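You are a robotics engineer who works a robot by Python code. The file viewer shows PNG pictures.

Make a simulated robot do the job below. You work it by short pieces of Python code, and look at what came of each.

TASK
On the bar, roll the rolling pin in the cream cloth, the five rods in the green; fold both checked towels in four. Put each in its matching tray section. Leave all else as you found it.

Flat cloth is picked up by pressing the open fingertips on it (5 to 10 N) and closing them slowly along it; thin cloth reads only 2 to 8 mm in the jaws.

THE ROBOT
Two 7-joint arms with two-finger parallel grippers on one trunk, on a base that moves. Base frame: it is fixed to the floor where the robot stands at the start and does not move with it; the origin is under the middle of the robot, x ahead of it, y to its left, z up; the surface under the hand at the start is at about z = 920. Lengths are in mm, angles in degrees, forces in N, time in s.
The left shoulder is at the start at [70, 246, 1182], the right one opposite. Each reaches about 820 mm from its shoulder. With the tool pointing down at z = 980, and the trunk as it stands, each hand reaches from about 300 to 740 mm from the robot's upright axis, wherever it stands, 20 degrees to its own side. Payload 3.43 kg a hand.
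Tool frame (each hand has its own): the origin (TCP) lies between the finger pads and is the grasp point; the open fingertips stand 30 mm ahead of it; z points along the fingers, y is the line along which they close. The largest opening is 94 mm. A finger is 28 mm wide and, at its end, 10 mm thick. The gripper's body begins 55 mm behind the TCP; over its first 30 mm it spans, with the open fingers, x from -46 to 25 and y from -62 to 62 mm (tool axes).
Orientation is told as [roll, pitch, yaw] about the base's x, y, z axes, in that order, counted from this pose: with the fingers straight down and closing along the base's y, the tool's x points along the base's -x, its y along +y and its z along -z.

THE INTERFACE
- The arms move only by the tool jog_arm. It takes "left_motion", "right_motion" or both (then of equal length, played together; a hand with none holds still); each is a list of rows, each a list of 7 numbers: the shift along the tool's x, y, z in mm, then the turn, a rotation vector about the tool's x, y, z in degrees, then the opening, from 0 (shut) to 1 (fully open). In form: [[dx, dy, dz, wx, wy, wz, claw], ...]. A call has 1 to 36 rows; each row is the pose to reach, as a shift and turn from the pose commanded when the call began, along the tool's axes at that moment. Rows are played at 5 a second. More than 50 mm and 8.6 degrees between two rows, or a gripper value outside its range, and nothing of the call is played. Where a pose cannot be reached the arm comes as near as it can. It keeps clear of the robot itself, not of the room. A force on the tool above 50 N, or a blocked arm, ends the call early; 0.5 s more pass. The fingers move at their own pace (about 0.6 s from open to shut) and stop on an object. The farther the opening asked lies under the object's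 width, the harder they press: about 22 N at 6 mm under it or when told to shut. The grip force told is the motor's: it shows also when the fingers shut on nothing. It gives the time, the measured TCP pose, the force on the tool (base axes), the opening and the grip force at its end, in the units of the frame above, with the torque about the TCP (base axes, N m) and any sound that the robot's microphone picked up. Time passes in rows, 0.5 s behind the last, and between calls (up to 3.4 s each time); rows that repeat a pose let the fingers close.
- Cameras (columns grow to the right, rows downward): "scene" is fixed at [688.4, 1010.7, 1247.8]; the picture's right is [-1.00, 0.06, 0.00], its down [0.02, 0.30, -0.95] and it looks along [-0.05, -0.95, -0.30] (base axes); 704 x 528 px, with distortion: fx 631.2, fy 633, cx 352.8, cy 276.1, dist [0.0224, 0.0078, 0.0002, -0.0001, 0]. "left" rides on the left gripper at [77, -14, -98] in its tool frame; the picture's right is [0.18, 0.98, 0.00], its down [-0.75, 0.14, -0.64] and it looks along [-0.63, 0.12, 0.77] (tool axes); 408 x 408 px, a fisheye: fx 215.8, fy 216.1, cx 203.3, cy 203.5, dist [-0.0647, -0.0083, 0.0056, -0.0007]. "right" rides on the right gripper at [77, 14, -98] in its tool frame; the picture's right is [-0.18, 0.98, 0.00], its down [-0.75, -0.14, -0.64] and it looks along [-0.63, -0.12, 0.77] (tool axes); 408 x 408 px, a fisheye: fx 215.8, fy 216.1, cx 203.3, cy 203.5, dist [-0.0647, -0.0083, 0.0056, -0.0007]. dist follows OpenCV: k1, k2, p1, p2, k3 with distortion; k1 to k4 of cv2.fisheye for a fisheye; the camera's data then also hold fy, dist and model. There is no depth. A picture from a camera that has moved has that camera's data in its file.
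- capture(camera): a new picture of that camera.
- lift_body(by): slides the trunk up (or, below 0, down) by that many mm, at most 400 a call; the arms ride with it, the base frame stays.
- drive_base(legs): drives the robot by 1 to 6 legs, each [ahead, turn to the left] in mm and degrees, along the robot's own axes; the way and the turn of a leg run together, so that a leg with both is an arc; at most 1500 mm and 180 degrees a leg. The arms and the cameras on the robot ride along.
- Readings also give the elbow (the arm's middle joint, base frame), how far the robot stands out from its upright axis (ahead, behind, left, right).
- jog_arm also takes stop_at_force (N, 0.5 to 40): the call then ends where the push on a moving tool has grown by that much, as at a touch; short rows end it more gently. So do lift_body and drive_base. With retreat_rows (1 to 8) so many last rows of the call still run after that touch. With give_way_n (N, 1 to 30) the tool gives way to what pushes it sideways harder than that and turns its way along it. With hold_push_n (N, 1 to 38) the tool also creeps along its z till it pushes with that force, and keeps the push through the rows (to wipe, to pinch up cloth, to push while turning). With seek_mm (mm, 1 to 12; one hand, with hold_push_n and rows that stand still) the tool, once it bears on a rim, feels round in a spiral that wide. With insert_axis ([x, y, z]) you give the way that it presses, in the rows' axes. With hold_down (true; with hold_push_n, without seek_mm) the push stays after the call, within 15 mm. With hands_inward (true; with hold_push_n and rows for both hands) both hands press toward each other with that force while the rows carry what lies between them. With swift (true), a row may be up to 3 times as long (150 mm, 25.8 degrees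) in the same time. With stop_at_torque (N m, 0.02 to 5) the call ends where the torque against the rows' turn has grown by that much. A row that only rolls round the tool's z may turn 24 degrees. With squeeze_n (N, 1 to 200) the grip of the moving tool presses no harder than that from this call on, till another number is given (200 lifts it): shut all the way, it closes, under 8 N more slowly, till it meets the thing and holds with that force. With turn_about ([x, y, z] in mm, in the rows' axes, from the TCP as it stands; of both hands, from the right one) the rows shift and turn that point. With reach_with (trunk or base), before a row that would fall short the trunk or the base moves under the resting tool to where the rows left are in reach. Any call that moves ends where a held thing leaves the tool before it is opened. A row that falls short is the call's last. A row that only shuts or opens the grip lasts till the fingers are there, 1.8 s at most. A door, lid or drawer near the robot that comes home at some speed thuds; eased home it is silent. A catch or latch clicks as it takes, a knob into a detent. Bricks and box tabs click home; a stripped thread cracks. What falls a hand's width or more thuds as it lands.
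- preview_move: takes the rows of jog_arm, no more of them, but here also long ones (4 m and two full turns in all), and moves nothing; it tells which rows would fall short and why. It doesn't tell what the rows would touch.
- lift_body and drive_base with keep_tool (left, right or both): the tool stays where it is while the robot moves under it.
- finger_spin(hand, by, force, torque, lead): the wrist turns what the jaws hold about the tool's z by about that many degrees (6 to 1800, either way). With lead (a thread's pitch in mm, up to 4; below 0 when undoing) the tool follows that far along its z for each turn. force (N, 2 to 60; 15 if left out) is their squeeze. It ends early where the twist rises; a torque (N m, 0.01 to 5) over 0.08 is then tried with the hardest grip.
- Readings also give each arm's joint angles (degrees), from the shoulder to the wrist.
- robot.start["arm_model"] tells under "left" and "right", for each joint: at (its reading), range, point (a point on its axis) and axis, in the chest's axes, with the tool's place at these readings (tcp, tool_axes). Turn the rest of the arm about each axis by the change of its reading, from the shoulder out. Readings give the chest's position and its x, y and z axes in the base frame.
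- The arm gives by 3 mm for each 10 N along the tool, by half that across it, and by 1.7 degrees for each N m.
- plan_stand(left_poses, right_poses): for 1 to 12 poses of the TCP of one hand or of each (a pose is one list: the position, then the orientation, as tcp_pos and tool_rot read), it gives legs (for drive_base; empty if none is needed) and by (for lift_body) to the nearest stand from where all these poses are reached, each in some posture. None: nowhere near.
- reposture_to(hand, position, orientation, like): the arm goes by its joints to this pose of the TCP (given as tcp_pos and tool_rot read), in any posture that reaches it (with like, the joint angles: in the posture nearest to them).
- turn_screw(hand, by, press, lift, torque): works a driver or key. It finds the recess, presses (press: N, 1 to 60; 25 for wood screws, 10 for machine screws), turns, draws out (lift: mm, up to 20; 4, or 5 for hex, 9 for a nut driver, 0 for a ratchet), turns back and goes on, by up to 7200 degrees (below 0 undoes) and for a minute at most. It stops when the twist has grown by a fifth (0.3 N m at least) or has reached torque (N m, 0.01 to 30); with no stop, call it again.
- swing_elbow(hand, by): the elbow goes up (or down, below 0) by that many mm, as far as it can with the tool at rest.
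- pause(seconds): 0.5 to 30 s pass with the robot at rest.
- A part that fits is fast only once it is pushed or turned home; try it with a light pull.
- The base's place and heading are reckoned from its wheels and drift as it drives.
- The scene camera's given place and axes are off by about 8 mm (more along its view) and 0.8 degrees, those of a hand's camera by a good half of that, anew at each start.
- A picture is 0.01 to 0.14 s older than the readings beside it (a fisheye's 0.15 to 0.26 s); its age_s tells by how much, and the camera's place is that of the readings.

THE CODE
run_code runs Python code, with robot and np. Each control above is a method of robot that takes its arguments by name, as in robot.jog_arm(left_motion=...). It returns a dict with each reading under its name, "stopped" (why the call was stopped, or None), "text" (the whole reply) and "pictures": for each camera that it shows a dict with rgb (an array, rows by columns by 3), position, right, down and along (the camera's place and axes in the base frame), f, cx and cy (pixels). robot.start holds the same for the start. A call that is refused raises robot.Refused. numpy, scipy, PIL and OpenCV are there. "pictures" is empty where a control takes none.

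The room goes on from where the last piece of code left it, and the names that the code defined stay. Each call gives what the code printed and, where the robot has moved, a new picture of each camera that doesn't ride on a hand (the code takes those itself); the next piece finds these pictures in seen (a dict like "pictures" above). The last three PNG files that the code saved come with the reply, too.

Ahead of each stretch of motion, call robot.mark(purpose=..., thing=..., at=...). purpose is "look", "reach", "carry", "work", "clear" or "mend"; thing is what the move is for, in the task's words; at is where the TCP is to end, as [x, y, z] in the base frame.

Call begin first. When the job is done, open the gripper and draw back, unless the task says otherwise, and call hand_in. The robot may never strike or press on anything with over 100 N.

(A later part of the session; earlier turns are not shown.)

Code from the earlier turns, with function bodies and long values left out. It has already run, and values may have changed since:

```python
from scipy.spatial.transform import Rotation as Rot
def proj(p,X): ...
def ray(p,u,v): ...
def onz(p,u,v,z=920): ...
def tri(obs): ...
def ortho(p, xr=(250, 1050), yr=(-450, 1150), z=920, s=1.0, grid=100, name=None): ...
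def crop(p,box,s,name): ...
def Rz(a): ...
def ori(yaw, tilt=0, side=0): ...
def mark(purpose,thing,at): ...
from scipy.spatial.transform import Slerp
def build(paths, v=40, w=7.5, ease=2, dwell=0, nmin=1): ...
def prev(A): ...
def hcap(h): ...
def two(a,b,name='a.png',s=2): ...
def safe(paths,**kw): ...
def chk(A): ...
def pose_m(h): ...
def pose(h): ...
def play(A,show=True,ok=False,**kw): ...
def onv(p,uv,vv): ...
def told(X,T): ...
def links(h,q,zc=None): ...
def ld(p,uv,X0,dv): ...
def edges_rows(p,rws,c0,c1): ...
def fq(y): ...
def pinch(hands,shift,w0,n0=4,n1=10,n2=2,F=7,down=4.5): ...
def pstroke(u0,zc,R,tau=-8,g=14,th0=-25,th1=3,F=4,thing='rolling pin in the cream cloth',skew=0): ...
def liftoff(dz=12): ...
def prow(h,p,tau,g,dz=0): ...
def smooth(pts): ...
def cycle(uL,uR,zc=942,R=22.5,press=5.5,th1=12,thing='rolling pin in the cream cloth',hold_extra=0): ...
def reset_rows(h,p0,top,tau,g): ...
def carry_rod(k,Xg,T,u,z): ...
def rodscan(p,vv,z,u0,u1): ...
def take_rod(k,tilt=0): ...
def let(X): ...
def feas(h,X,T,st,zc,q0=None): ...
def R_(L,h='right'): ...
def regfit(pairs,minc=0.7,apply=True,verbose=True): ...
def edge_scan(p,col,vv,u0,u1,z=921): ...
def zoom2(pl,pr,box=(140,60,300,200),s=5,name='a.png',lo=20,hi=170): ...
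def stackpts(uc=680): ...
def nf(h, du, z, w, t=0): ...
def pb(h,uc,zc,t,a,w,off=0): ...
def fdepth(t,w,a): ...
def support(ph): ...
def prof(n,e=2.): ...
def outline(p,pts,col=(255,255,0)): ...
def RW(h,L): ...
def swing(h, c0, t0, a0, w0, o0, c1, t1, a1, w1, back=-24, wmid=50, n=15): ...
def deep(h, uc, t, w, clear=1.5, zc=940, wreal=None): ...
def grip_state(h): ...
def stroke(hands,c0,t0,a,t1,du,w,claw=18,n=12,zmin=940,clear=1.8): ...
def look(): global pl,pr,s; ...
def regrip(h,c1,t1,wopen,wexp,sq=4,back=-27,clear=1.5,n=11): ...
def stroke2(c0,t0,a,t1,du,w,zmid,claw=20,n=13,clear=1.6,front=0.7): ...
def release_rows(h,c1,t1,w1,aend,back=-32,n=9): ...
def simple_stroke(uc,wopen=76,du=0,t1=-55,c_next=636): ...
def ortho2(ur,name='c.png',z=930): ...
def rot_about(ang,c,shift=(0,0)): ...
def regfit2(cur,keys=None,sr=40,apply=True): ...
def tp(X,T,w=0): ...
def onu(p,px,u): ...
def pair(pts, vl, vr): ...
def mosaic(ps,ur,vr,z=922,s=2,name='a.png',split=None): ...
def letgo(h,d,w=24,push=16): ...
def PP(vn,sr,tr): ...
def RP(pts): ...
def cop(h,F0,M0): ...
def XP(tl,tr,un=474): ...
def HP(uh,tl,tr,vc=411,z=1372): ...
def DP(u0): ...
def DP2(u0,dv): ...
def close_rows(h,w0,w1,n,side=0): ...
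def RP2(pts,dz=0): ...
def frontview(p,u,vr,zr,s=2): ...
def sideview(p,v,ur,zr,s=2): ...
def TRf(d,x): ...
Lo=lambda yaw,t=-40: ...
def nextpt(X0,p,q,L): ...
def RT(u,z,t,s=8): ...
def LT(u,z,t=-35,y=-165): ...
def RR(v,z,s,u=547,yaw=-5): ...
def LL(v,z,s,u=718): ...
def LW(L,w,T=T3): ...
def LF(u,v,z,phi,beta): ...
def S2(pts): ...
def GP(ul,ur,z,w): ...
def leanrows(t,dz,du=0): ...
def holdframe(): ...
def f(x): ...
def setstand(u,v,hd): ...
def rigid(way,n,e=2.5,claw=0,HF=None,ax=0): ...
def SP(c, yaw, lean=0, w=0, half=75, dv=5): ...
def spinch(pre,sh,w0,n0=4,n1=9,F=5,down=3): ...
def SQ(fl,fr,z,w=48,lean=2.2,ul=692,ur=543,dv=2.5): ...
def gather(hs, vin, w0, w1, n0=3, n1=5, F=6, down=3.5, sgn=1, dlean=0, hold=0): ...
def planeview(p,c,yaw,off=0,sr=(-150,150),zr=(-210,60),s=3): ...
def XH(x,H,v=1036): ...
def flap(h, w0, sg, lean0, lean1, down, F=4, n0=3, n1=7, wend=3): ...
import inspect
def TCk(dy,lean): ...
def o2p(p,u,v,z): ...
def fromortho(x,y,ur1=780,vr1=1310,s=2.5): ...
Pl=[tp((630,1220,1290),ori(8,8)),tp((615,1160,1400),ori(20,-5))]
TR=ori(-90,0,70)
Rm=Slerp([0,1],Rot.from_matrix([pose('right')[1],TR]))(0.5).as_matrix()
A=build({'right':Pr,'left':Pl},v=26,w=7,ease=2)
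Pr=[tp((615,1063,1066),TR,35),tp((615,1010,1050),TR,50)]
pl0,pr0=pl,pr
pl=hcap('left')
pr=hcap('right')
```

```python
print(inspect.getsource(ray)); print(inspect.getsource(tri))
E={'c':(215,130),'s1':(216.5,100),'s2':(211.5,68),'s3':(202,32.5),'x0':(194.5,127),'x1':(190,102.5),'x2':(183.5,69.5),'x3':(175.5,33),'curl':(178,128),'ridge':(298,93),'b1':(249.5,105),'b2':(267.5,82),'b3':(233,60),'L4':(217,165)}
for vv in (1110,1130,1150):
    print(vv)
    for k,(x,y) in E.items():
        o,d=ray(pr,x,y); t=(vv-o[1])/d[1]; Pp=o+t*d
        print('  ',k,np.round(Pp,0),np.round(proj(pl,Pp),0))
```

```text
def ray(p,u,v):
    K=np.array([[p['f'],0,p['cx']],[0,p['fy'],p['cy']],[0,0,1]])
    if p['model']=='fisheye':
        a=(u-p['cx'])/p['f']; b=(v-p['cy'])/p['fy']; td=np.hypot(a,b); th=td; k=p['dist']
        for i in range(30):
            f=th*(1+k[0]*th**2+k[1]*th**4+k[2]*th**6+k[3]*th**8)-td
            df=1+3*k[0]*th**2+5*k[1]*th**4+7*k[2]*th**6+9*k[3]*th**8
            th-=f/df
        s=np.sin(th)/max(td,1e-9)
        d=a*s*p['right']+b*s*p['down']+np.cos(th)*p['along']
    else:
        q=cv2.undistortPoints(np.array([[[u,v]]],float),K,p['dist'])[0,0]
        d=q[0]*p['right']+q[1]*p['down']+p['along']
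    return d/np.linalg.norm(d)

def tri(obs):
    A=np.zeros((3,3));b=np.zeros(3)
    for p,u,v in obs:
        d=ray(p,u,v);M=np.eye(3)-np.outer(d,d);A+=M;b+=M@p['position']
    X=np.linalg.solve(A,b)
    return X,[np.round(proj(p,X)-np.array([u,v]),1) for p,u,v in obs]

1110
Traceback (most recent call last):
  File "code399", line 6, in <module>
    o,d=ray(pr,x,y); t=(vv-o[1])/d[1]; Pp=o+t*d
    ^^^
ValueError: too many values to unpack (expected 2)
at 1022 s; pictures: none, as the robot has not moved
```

```python
for vv in (1110,1130,1150):
    print(vv)
    for k,(x,y) in E.items():
        o=pr['position']; d=ray(pr,x,y); t=(vv-o[1])/d[1]; Pp=o+t*d
        print('  ',k,np.round(Pp,0),np.round(proj(pl,Pp),0))
print(onz(pr,217,165,930), proj(pl,onz(pr,217,165,930)))
for a,b in [('x0',(200,66)),('curl',(211,61)),('ridge',(164,110))]:
    print(a,tri([(pr,*E[a]),(pl,*b)]))
```

```text
1110
   c [ 629. 1110. 1005.] [189.  71.]
   s1 [ 636. 1110. 1047.] [185.  76.]
   s2 [ 637. 1110. 1087.] [183.  80.]
   s3 [ 634. 1110. 1128.] [181.  83.]
   x0 [ 606. 1110. 1014.] [194.  64.]
   x1 [ 608. 1110. 1050.] [192.  66.]
   x2 [ 610. 1110. 1091.] [189.  70.]
   x3 [ 612. 1110. 1133.] [187.  73.]
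   curl [ 588. 1110. 1018.] [198.  58.]
   ridge [ 729. 1110. 1049.] [166. 109.]
   b1 [ 671. 1110. 1035.] [178.  87.]
   b2 [ 692. 1110. 1065.] [172.  98.]
   b3 [ 658. 1110. 1094.] [177.  89.]
   L4 [ 624. 1110.  939.] [193.  66.]
1130
   c [ 629. 1130.  987.] [197.  74.]
   s1 [ 637. 1130. 1034.] [194.  79.]
   s2 [ 637. 1130. 1079.] [192.  83.]
   s3 [ 635. 1130. 1124.] [190.  87.]
   x0 [ 604. 1130.  998.] [202.  66.]
   x1 [ 606. 1130. 1037.] [201.  69.]
   x2 [ 609. 1130. 1083.] [199.  73.]
   x3 [ 610. 1130. 1129.] [197.  77.]
   curl [ 583. 1130. 1002.] [207.  60.]
   ridge [ 739. 1130. 1037.] [172. 114.]
   b1 [ 675. 1130. 1021.] [186.  91.]
   b2 [ 698. 1130. 1054.] [179. 103.]
   b3 [ 661. 1130. 1086.] [186.  93.]
   L4 [ 623. 1130.  915.] [200.  68.]
1150
   c [ 629. 1150.  970.] [204.  76.]
   s1 [ 637. 1150. 1022.] [202.  83.]
   s2 [ 638. 1150. 1070.] [200.  87.]
   s3 [ 635. 1150. 1119.] [200.  92.]
   x0 [ 602. 1150.  982.] [210.  69.]
   x1 [ 604. 1150. 1025.] [209.  72.]
   x2 [ 607. 1150. 1074.] [208.  76.]
   x3 [ 608. 1150. 1125.] [207.  81.]
   curl [ 579. 1150.  986.] [215.  62.]
   ridge [ 749. 1150. 1024.] [178. 119.]
   b1 [ 680. 1150. 1007.] [193.  95.]
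   b2 [ 704. 1150. 1042.] [186. 107.]
   b3 [ 664. 1150. 1078.] [194.  97.]
   L4 [ 622. 1150.  891.] [206.  70.]
[ 623.39 1117.75  930.  ] [195.42  66.87]
x0 (array([ 604.86, 1125.35, 1001.98]), [array([ 0.3, -0.1]), array([ 0. , -0.1])])
curl (array([ 581.1 , 1140.55,  993.22]), [array([ 0.1, -0.1]), array([ 0., -0.])])
ridge (array([ 729.99, 1108.  , 1051.2 ]), [array([ 2. , -0.4]), array([ 0.7, -0.8])])
at 1022 s; pictures: none, as the robot has not moved
```

```python
from scipy.optimize import least_squares
Lp={'A':(256,32.5),'B':(217.5,11),'b3':(233,60),'V':(207,36),'b2':(267.5,82),'C':(289,52.5),'D':(274,7),'W':(224,83),'b1':(249.5,105),'X':(219,103),'Y':(238.5,126.5),'Z':(227,138)}
ed=[('A','B'),('A','C'),('A','D'),('A','b3'),('B','V'),('V','b3'),('b3','b2'),('b2','C'),('b3','W'),('b2','b1'),('W','b1'),('W','X'),('b1','Y'),('X','Y'),('Y','Z')]
ks=list(Lp); o=pr['position']; Dd={k:ray(pr,*Lp[k]) for k in ks}
for sp in (44,45):
  for seed in range(3):
    rs=np.random.RandomState(seed)
    t0=np.array([(1130+{'V':30,'W':25,'X':25,'B':15,'b3':10,'C':-10}.get(k,0)+rs.randn()*4*seed-o[1])/Dd[k][1] for k in ks])
    def f(t):
        Pp={k:o+t[i]*Dd[k] for i,k in enumerate(ks)}
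        return [np.linalg.norm(Pp[a]-Pp[b])-sp+0.5 for a,b in ed]+list(0.02*(t-t0))+[0.3*(np.linalg.norm(Pp[a]-Pp[b])-(sp-1)*1.414) for a,b in [('A','b2'),('b3','C'),('B','b3'),('A','V'),('b3','b1'),('W','b2')]]
    s=least_squares(f,t0); print(sp,round(s.cost,1),{k:tuple(np.round(o+s.x[i]*Dd[k]).astype(int).tolist()) for i,k in enumerate(ks)})
```

```text
44 6.1 {'A': (685, 1121, 1121), 'B': (654, 1138, 1146), 'b3': (661, 1132, 1085), 'V': (640, 1159, 1111), 'b2': (691, 1109, 1065), 'C': (720, 1122, 1097), 'D': (712, 1137, 1152), 'W': (650, 1150, 1046), 'b1': (673, 1121, 1028), 'X': (641, 1165, 1006), 'Y': (660, 1130, 987), 'Z': (644, 1149, 951)}
44 5.2 {'A': (688, 1132, 1118), 'B': (654, 1139, 1146), 'b3': (661, 1132, 1085), 'V': (640, 1160, 1111), 'b2': (690, 1104, 1068), 'C': (709, 1096, 1107), 'D': (714, 1144, 1151), 'W': (650, 1149, 1047), 'b1': (673, 1117, 1030), 'X': (641, 1164, 1007), 'Y': (660, 1128, 990), 'Z': (641, 1092, 1006)}
44 6.0 {'A': (685, 1121, 1121), 'B': (654, 1138, 1146), 'b3': (661, 1132, 1085), 'V': (640, 1159, 1111), 'b2': (691, 1109, 1065), 'C': (720, 1122, 1097), 'D': (712, 1137, 1152), 'W': (650, 1150, 1046), 'b1': (673, 1121, 1028), 'X': (641, 1165, 1007), 'Y': (660, 1130, 988), 'Z': (644, 1149, 952)}
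45 6.5 {'A': (686, 1125, 1120), 'B': (655, 1143, 1146), 'b3': (662, 1136, 1083), 'V': (640, 1165, 1110), 'b2': (693, 1113, 1063), 'C': (722, 1127, 1096), 'D': (713, 1142, 1151), 'W': (650, 1155, 1043), 'b1': (674, 1125, 1025), 'X': (641, 1170, 1003), 'Y': (661, 1135, 983), 'Z': (645, 1154, 947)}
45 5.2 {'A': (690, 1137, 1117), 'B': (655, 1144, 1146), 'b3': (662, 1137, 1083), 'V': (640, 1166, 1110), 'b2': (691, 1108, 1066), 'C': (710, 1100, 1105), 'D': (716, 1149, 1151), 'W': (650, 1154, 1044), 'b1': (674, 1122, 1027), 'X': (641, 1169, 1003), 'Y': (660, 1132, 986), 'Z': (641, 1096, 1002)}
45 6.3 {'A': (686, 1125, 1120), 'B': (655, 1143, 1146), 'b3': (662, 1136, 1083), 'V': (640, 1165, 1110), 'b2': (693, 1113, 1063), 'C': (722, 1127, 1096), 'D': (713, 1141, 1151), 'W': (650, 1155, 1043), 'b1': (674, 1125, 1025), 'X': (641, 1170, 1003), 'Y': (661, 1135, 984), 'Z': (645, 1154, 947)}
at 1022 s; pictures: none, as the robot has not moved
```

```python
psi=35
TG=Rz(psi)@ori(-90,0,66)
av=np.array([-np.sin(np.radians(psi)),np.cos(np.radians(psi)),0]); cv=np.array([np.cos(np.radians(psi)),np.sin(np.radians(psi)),0])
Ec=np.array([632,1128,1003.])
tipG=Ec+22*av-13*cv
print(TG.round(2),tipG)
Pr=[tp(tipG-55*TG[:,2],TG,40)]
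mark('reach','red checked towel',tp(tipG,TG)[0])
r=safe({'right':Pr},v=18,w=6,ease=2)
pl1=hcap('left'); pr1=hcap('right'); two(pl1,pr1,'a.png')
```

```text
[[-0.23  0.82 -0.52]
 [ 0.33  0.57  0.75]
 [ 0.91  0.   -0.41]] [ 608.73 1138.56 1003.  ]
t 1024.0 stopped: None stand [192.6 866.9   8.1] chest z 1232.4
  left [ 611.9 1160.1 1429.8] z [ 0.09  0.   -1.  ] y [-0.34  0.94 -0.03] w 2.4 gf 17.8 F [-0.1, -0.5, -0.4] q [ 166   25   38   73   16 -130   84]
  right [ 652.8 1075.  1037.4] z [-0.52  0.75 -0.4 ] y [ 0.82  0.57 -0.  ] w 39.2 gf 0.1 F [-1.5, 1.2, 1.2] q [ 72  10  97  64 -21 -75 119]
   ['stops so far: 4, the hardest at 62 N']
at 1024 s; pictures: scene, a.png
```

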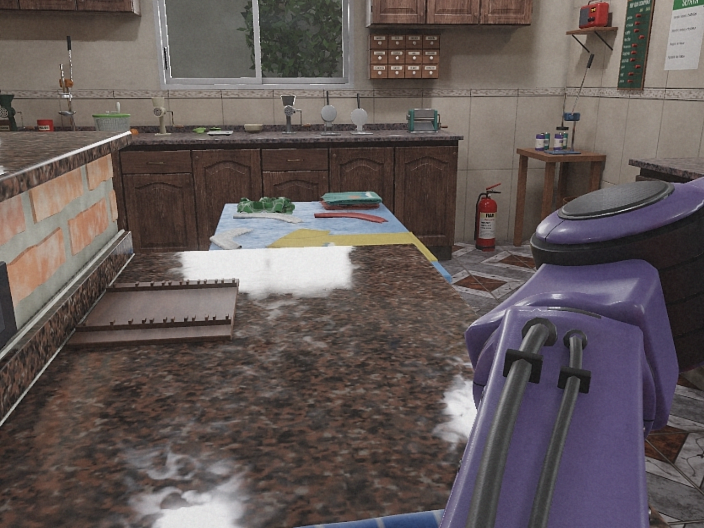

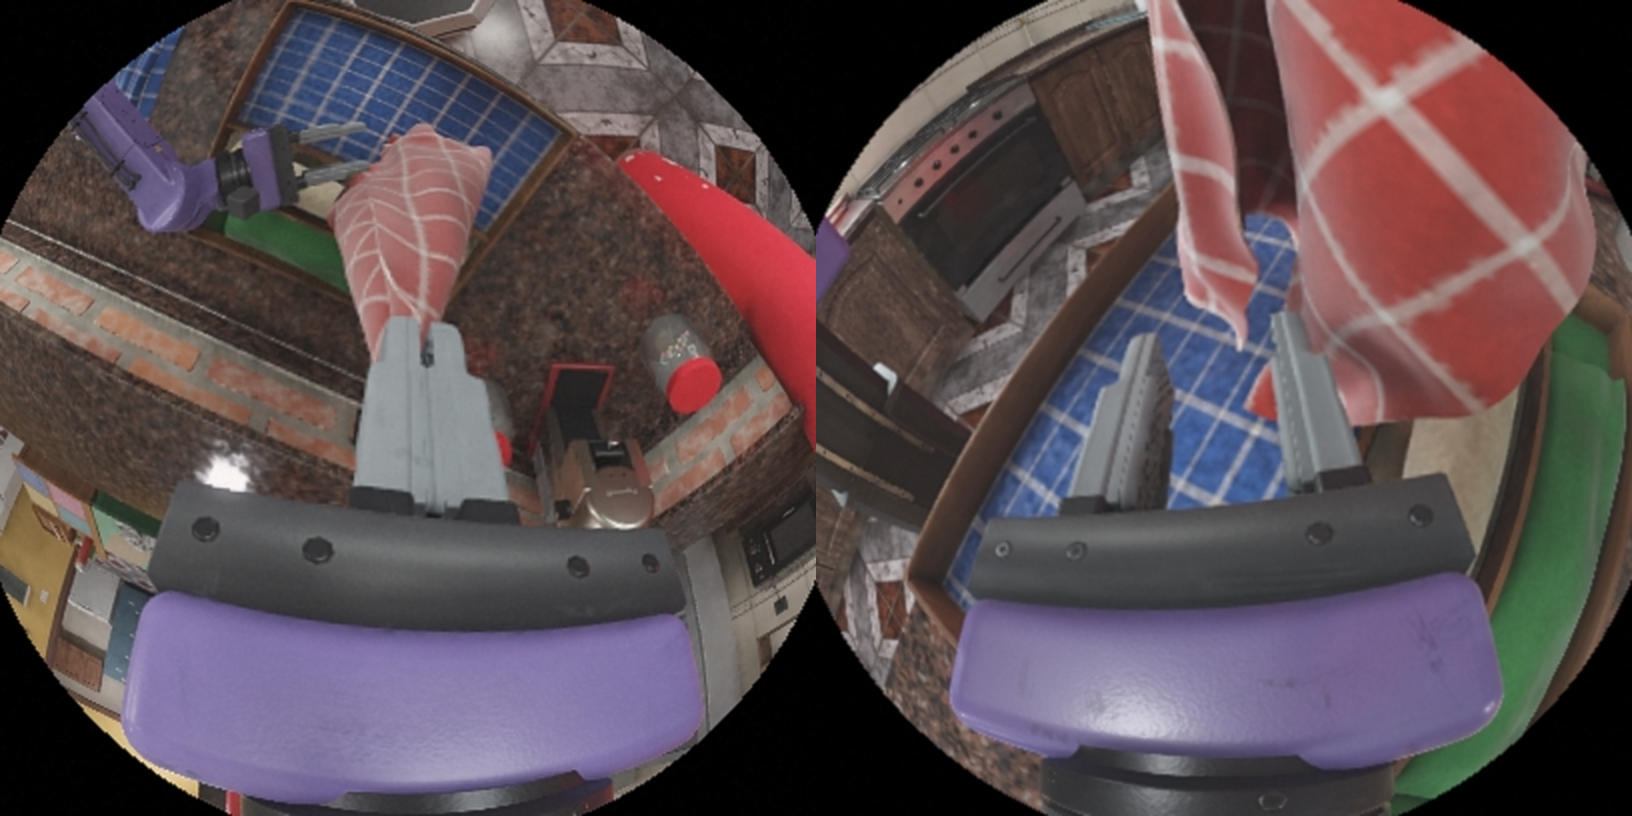

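```python
crop(pr1,(140,50,280,220),7,'a.png')
X,T=pose_m('right'); tip=X+30*T[:,2]
for k,b in [('c',(212.5,174)),('s1',(220,139)),('s2',(210,95)),('x0',(200,153)),('x1',(196,130))]:
    Pp,res=tri([(pr,*E[k]),(pr1,*b)]); print(k,np.round(Pp,1),res,'tool',np.round(T.T@(Pp-tip),1))
```

```text
c [ 629.6 1116.8  997.6] [array([0.7, 0.5]), array([-0.5, -1.1])] tool [-17.3   4.9  29.5]
s1 [ 637.  1126.  1036.4] [array([0.4, 0.4]), array([-0.3, -0.8])] tool [19.6 16.1 17. ]
s2 [ 637.6 1122.6 1080.7] [array([0.7, 0.8]), array([-0.6, -1.8])] tool [58.9 14.5 -3.7]
x0 [ 603.7 1136.6  991.7] [array([0.5, 0.4]), array([-0.4, -0.8])] tool [-10.2  -5.1  60.4]
x1 [ 607.5 1135.1 1030.5] [array([2.1, 1.9]), array([-1.7, -3.7])] tool [23.9 -2.9 41.6]
at 1024 s; pictures: a.png
```

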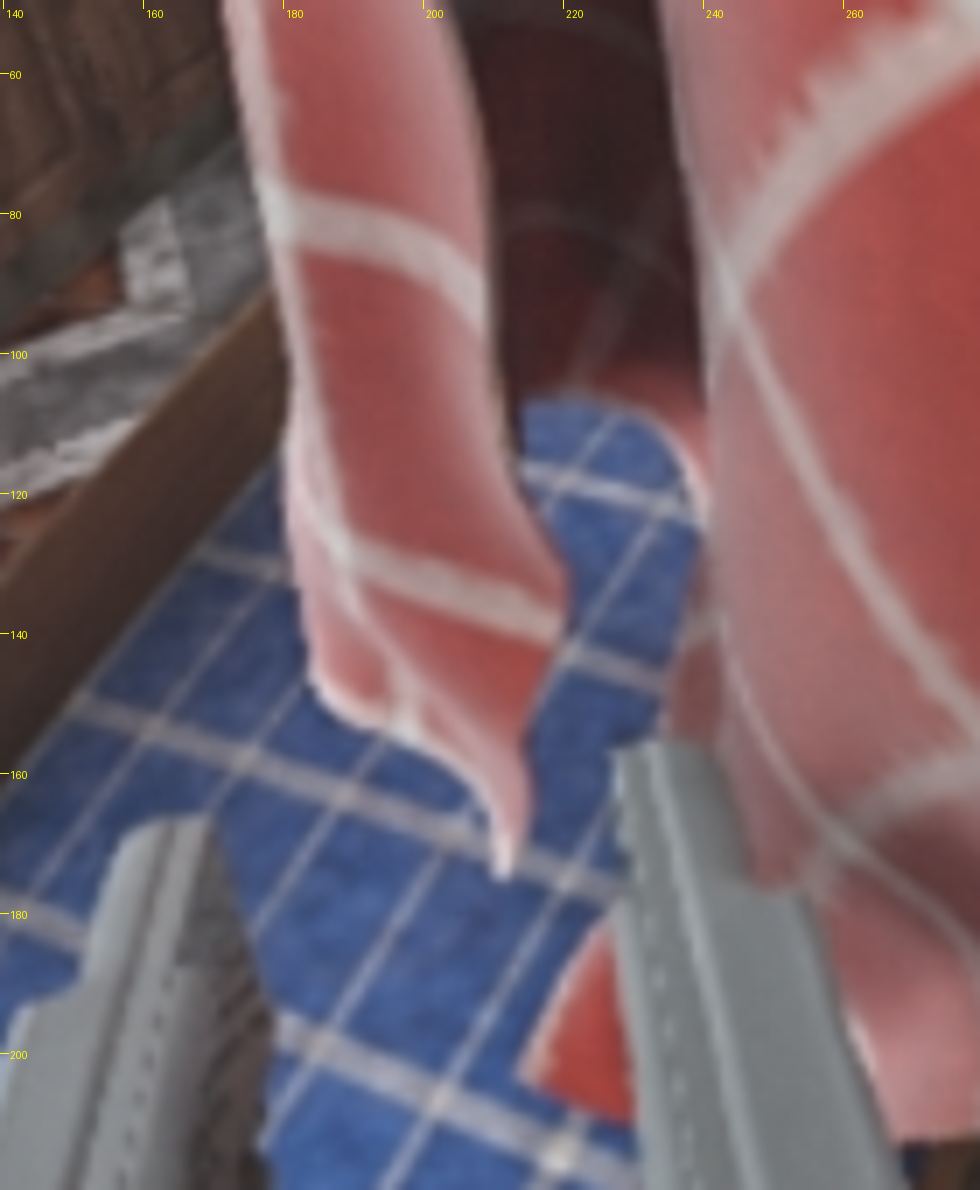

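```python
X,T=pose('right')
Xg=X+T@np.array([-1,1.5,49])
mark('reach','red checked towel',Xg)
A=build({'right':[(Xg,T,40)]},v=12,ease=1)
A['right']+=[(Xg,T,w/94) for w in (33,25,17,9,0,0,0)]
r=play(A)
pl=hcap('left'); pr=hcap('right'); two(pl,pr,'a.png')
```

```text
t 1027.7 stopped: None stand [192.6 866.9   8.1] chest z 1232.1
  left [ 611.9 1160.3 1429.8] z [ 0.09  0.   -1.  ] y [-0.34  0.94 -0.03] w 2.4 gf 17.5 F [-0.1, -0.8, -0.5] q [ 166   25   38   73   16 -130   84]
  right [ 629.3 1112.3 1016.1] z [-0.53  0.75 -0.4 ] y [ 0.82  0.57 -0.  ] w 6.2 gf 21.9 F [-1.4, 1.4, 1.0] q [ 70   4  96  62 -24 -71 117]
   ['stops so far: 4, the hardest at 62 N']
at 1028 s; pictures: scene, a.png
```

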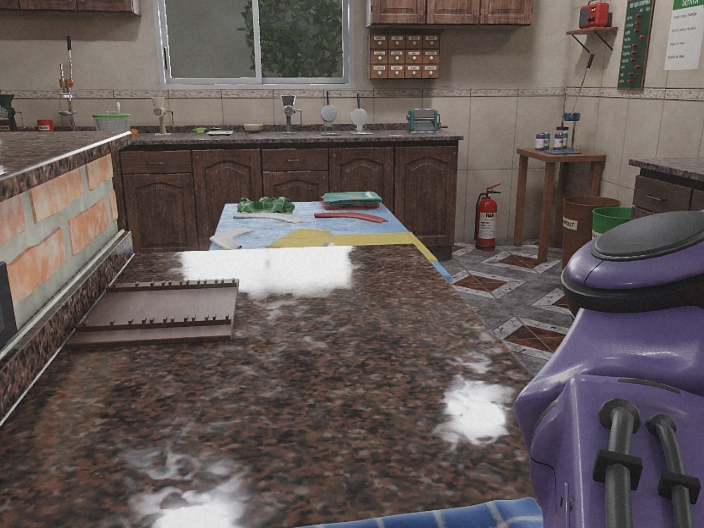

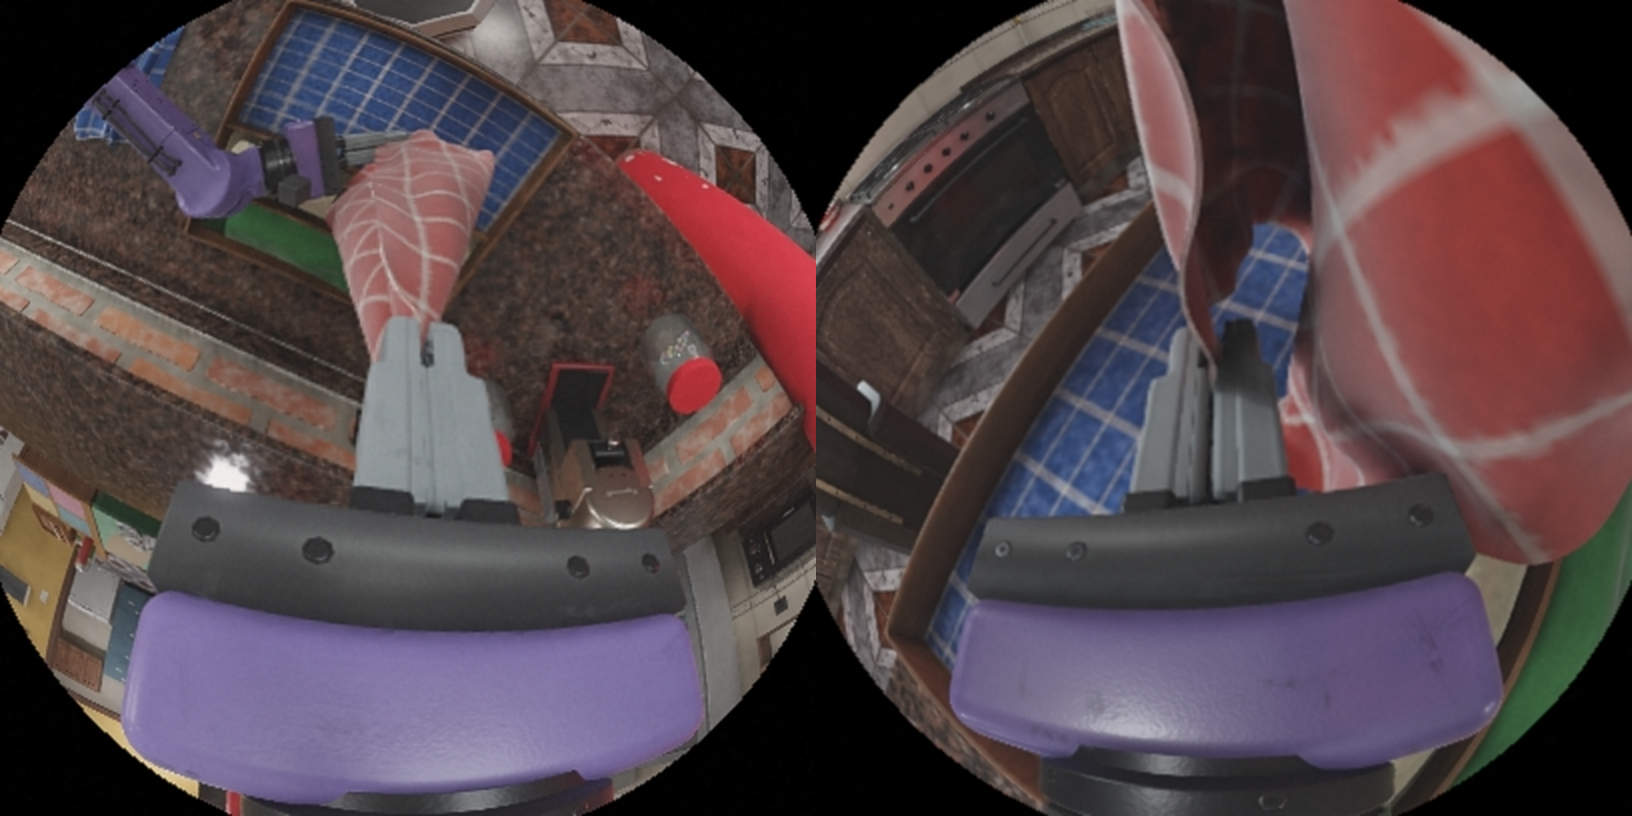

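```python
TRh=ori(-90,0,-8)
sl=Slerp([0,1],Rot.from_matrix([pose('right')[1],TRh]))
Pr=[tp((630,1040,1055),sl(0.2).as_matrix()),tp((660,925,1170),sl(0.62).as_matrix()),tp((690,865,1296),TRh)]
Pl=[tp((630,1180,1385),ori(15,0)),tp((660,1222,1345),ori(6,12)),tp((690,1245,1296),ori(0,20))]
A=build({'right':Pr,'left':Pl},v=26,w=6,ease=2)
print([int(np.linalg.norm((a[0]+30*a[1][:,2])-(b[0]+30*b[1][:,2]))) for a,b in zip(A['right'],A['left'])])
mark('work','red checked towel',Pr[-1][0])
if chk(A):
    r=play(A)
    pl=hcap('left'); pr=hcap('right'); two(pl,pr,'a.png')
```

```text
[393, 386, 377, 368, 360, 353, 348, 344, 342, 342, 343, 345, 348, 354, 360, 369, 376, 380]
NOT PLAYED: left hand would fall short: row 17, 18 (row 17: joint 6 at its end (1 is at the shoulder); short by 10.0 mm and 2.0 degrees; no clear posture reaches the last pose from here; it does with the base 100.0 mm ahead and 0.0 to the left; it does with the tool turned by [1.0, -15.0, 0.0] degrees about the base axes; with reach_with the robot looks for a place from which the rows are in reach)
at 1028 s; pictures: scene
```

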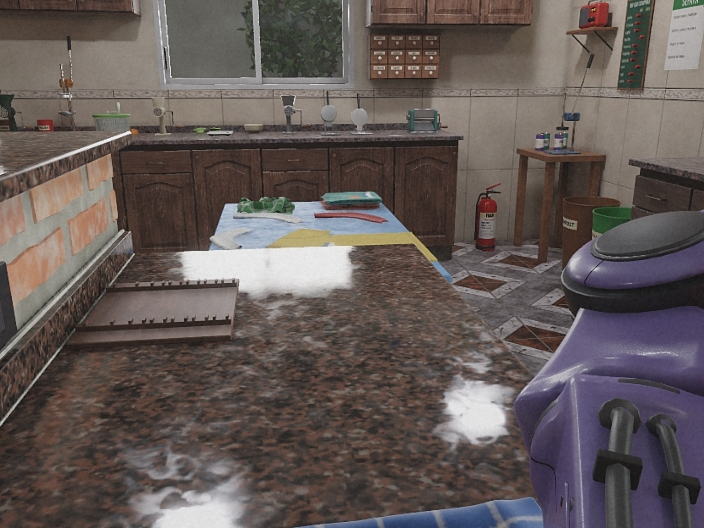

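```python
Pl=[tp((630,1180,1385),ori(15,-1)),tp((660,1225,1350),ori(6,6)),tp((690,1245,1296),ori(0,12))]
A=build({'right':Pr,'left':Pl},v=26,w=6,ease=2)
mark('work','red checked towel',Pr[-1][0])
if chk(A):
    r=play(A)
    pl=hcap('left'); pr=hcap('right'); two(pl,pr,'a.png')
```

```text
t 1031.8 stopped: None stand [192.6 866.9   8.1] chest z 1232.4
  left [ 696.1 1244.6 1324.9] z [-0.21 -0.   -0.98] y [-0.  1. -0.] w 2.4 gf 17.7 F [1.0, -2.0, 0.5] q [ 138   21   37   48   23 -149   64]
  right [ 689.6  869.  1326.8] z [ 0.   -0.14 -0.99] y [1. 0. 0.] w 6.0 gf 22.0 F [-0.3, 0.3, -0.8] q [ 155   -2   34   68   21 -118  170]
   ['stops so far: 4, the hardest at 62 N']
at 1032 s; pictures: scene, a.png
```

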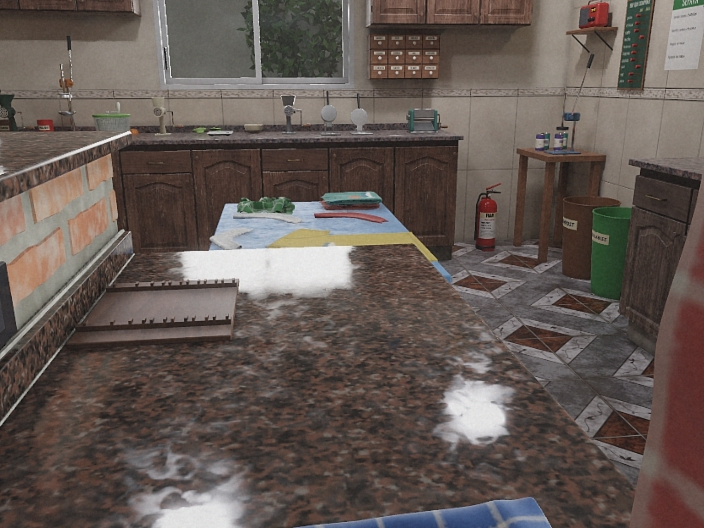

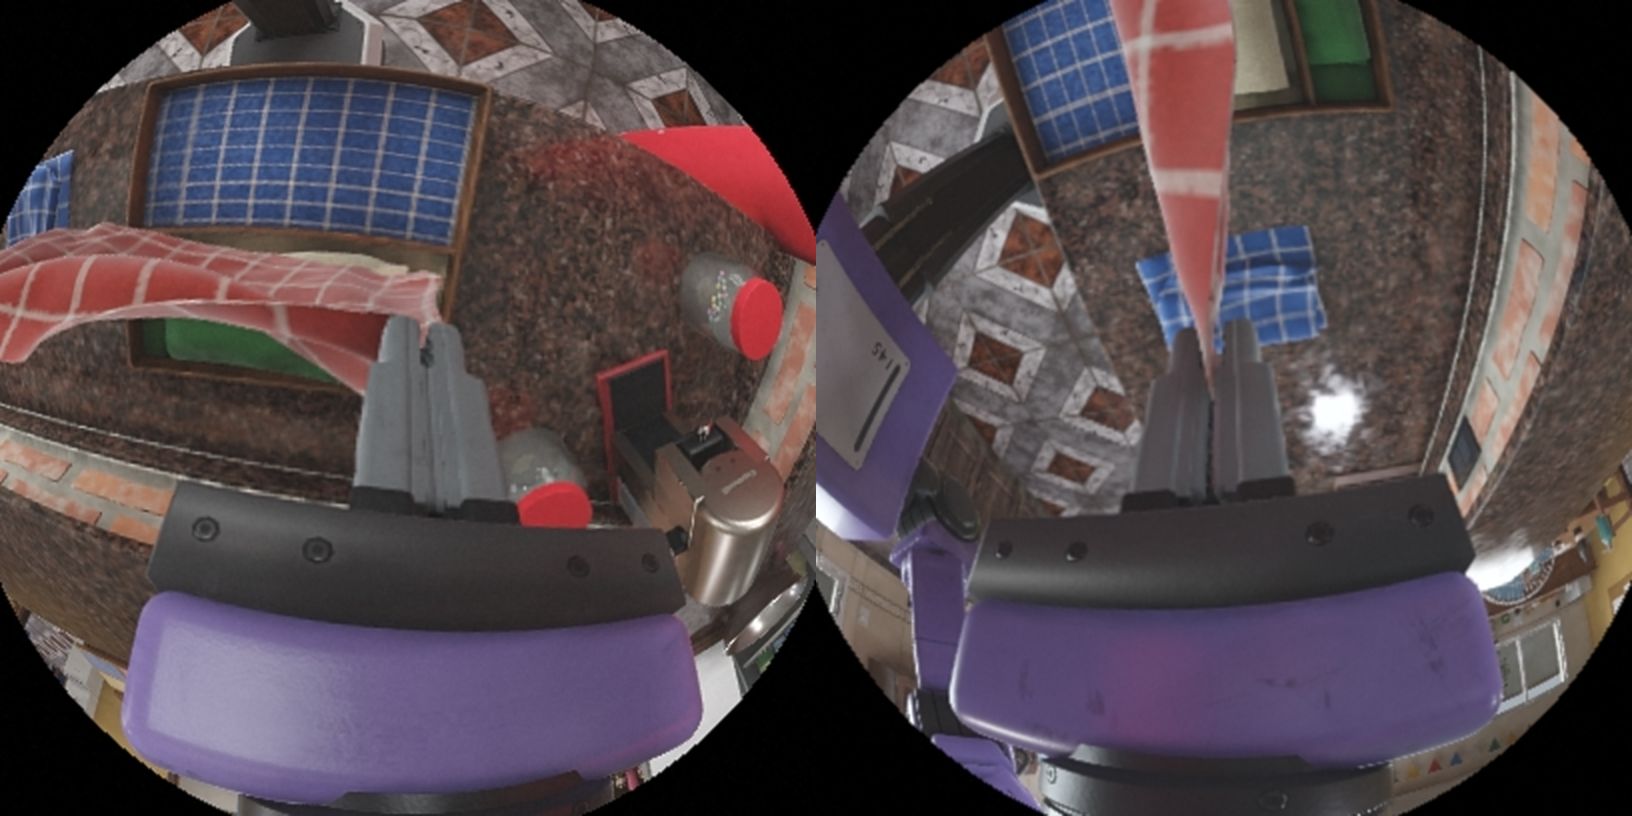

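```python
pl=hcap('left'); pr=hcap('right')
crop(pl,(0,90,250,210),6,'a.png')
ortho(pl,(600,800),(800,1330),z=978,s=2.5,grid=50,name='b.png')
def drape_paths(dv=0,ry=-90):
    Rr=[((672,858,1262),0),((620,856,1225),0),((560,855,1165),0),((512,855,1100),0),((545,855,1060),15),((610,855,1010),35),((662,855,972),55)]
    Ll=[((664,1246,1262),12),((612,1246,1225),12),((552,1245,1165),12),((505,1245,1100),12),((538,1245,1055),20),((602,1245,1000),32),((652,1245,950),42)]
    return {'right':[tp(a,ori(ry,t,-5)) for a,t in Rr],'left':[tp(a,ori(0,t)) for a,t in Ll]}
print(prev(build(drape_paths(),v=18)))
```

```text
every row is in reach
at 1032 s; pictures: scene, a.png, b.png
```

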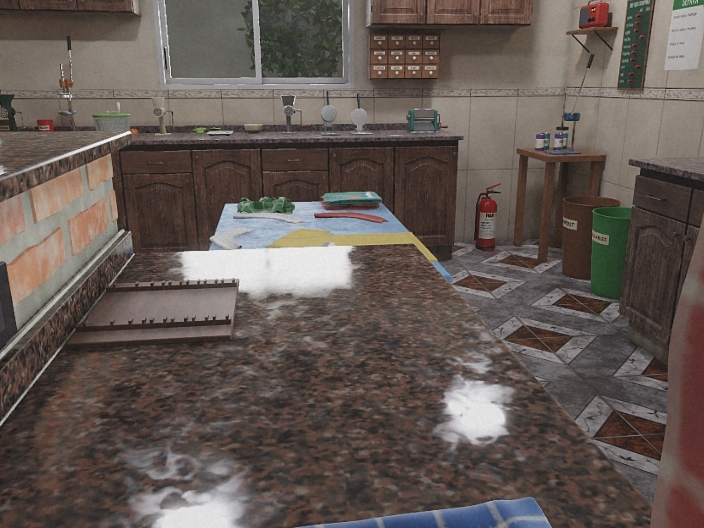

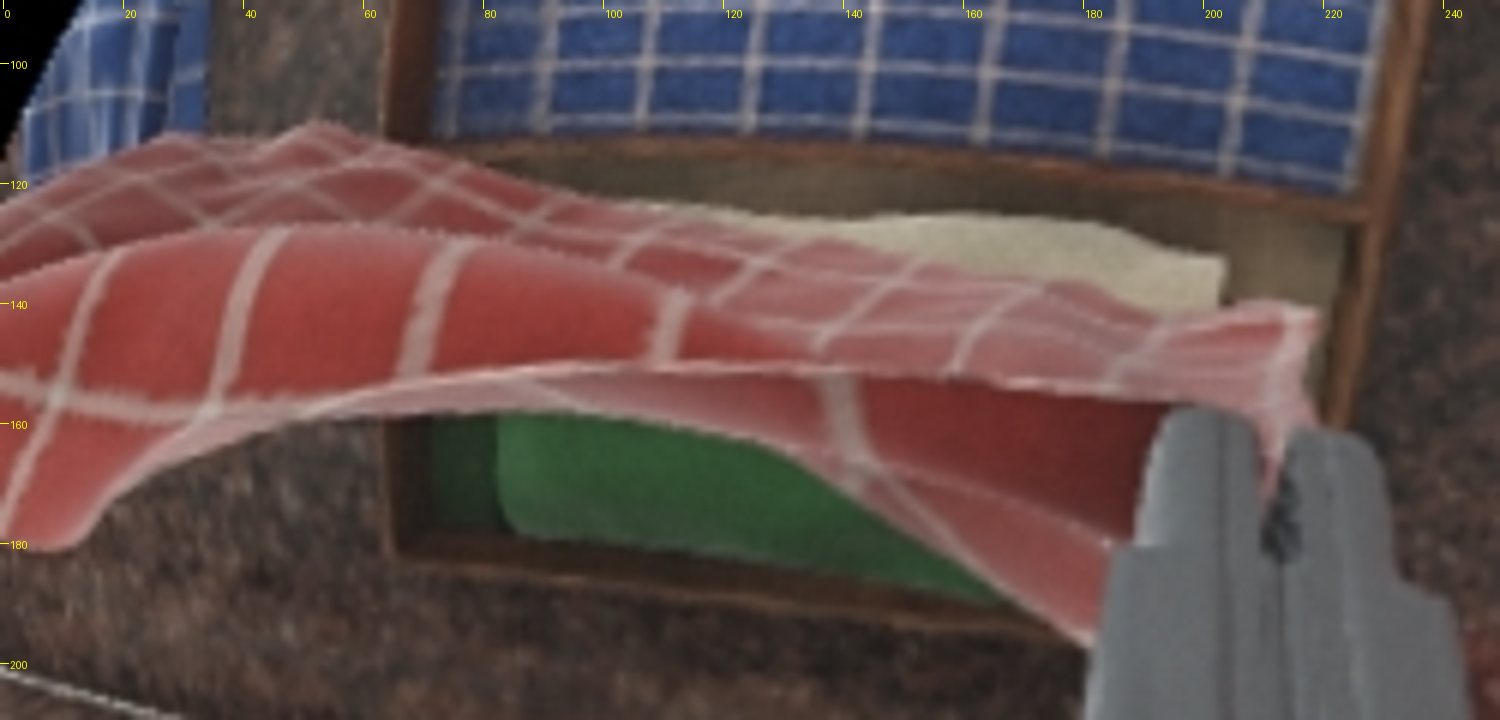

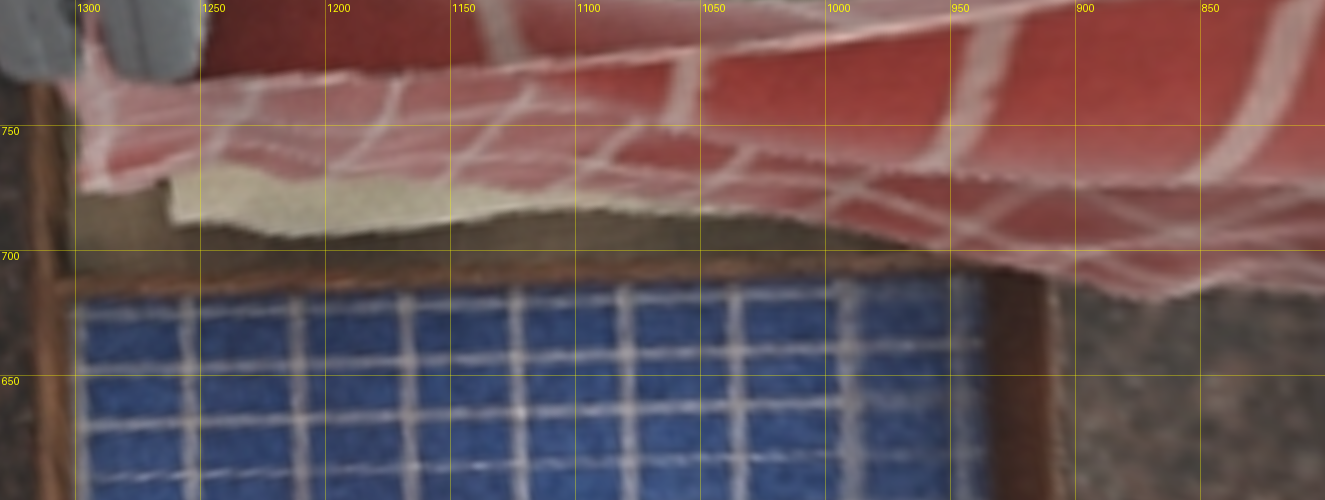

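```python
Rr=[(682,848,1266),(652,843,1240),(610,842,1205),(562,842,1160),(520,842,1112)]
Ll=[(666,1234,1266),(632,1230,1240),(590,1229,1205),(545,1229,1160),(505,1229,1112)]
paths={'right':[tp(a,ori(-90,0,-6)) for a in Rr],'left':[tp(a,ori(0,12)) for a in Ll]}
mark('work','red checked towel',paths['right'][-1][0])
r=safe(paths,v=15,ease=2)
pl=hcap('left'); pr=hcap('right'); two(pl,pr,'a.png')
```

```text
t 1036.9 stopped: None stand [192.6 866.9   8.1] chest z 1232.2
  left [ 511.2 1229.1 1141.8] z [-0.21  0.   -0.98] y [ 0.01  1.   -0.  ] w 2.4 gf 17.9 F [1.1, -0.5, 0.9] q [ 155   69   35  122  -21 -121   75]
  right [ 520.   846.4 1141.5] z [ 0.   -0.11 -0.99] y [ 1. -0.  0.] w 6.0 gf 21.2 F [0.1, 0.3, -0.2] q [170   7  42 126   0 -67 169]
   ['stops so far: 4, the hardest at 62 N']
at 1037 s; pictures: scene, a.png
```

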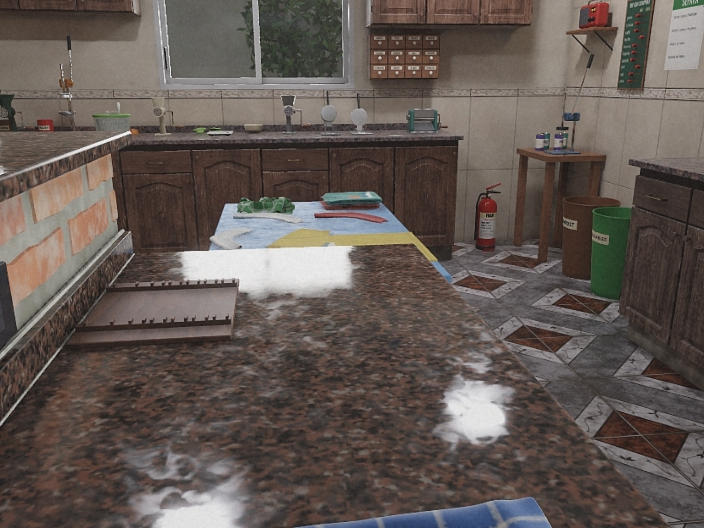

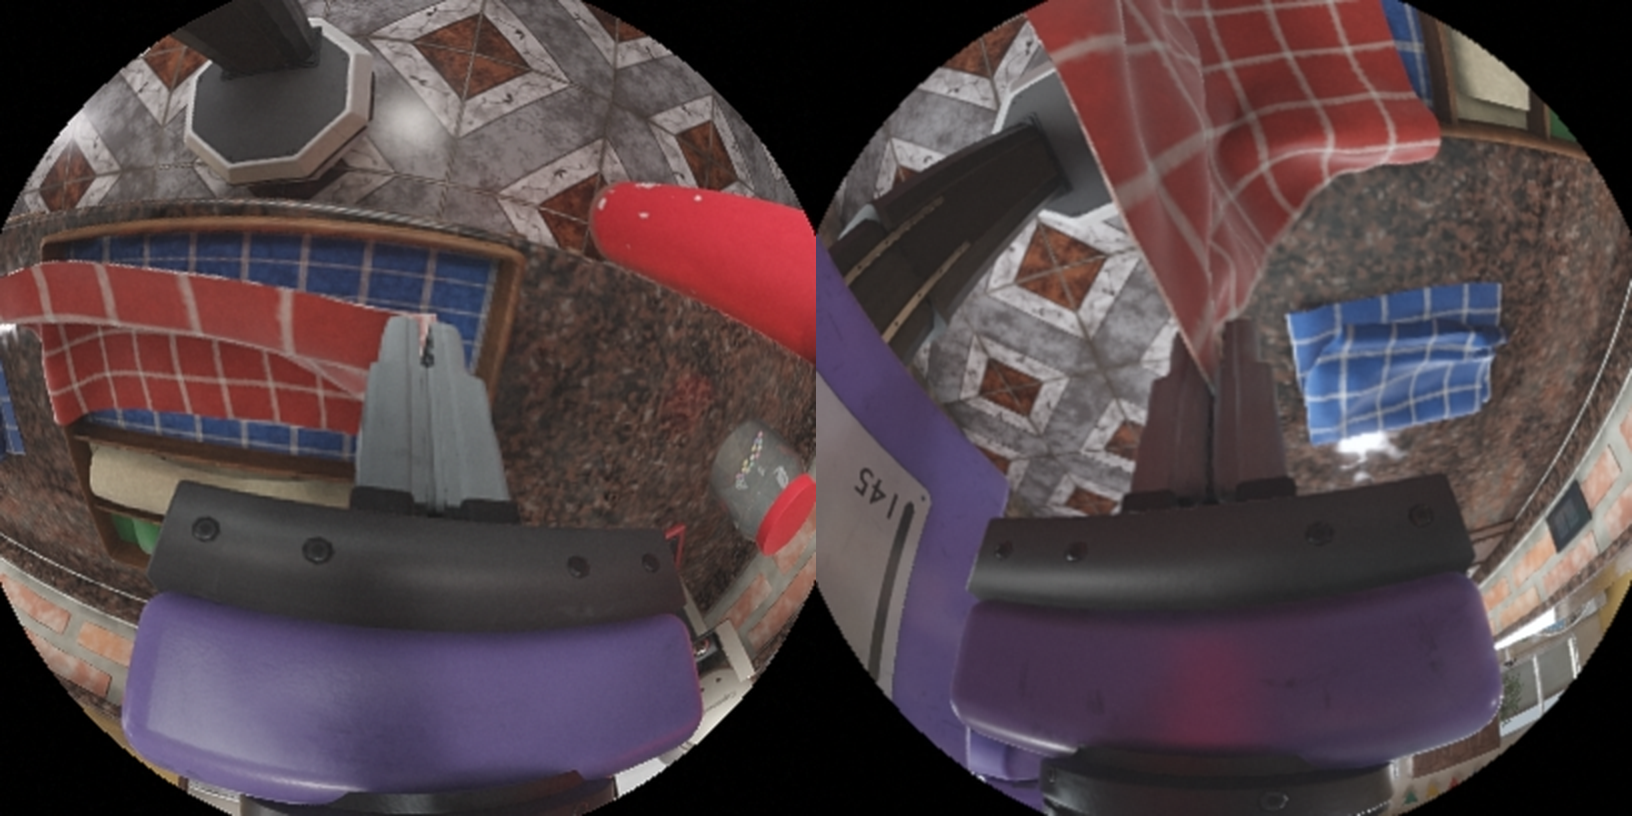

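```python
mosaic([pl,pr],(470,730),(820,1330),z=931,s=2.6,name='a.png')
ortho(pr,(480,720),(820,1020),z=957,s=4,grid=25,name='b.png')
```

```text
at 1037 s; pictures: a.png, b.png
```

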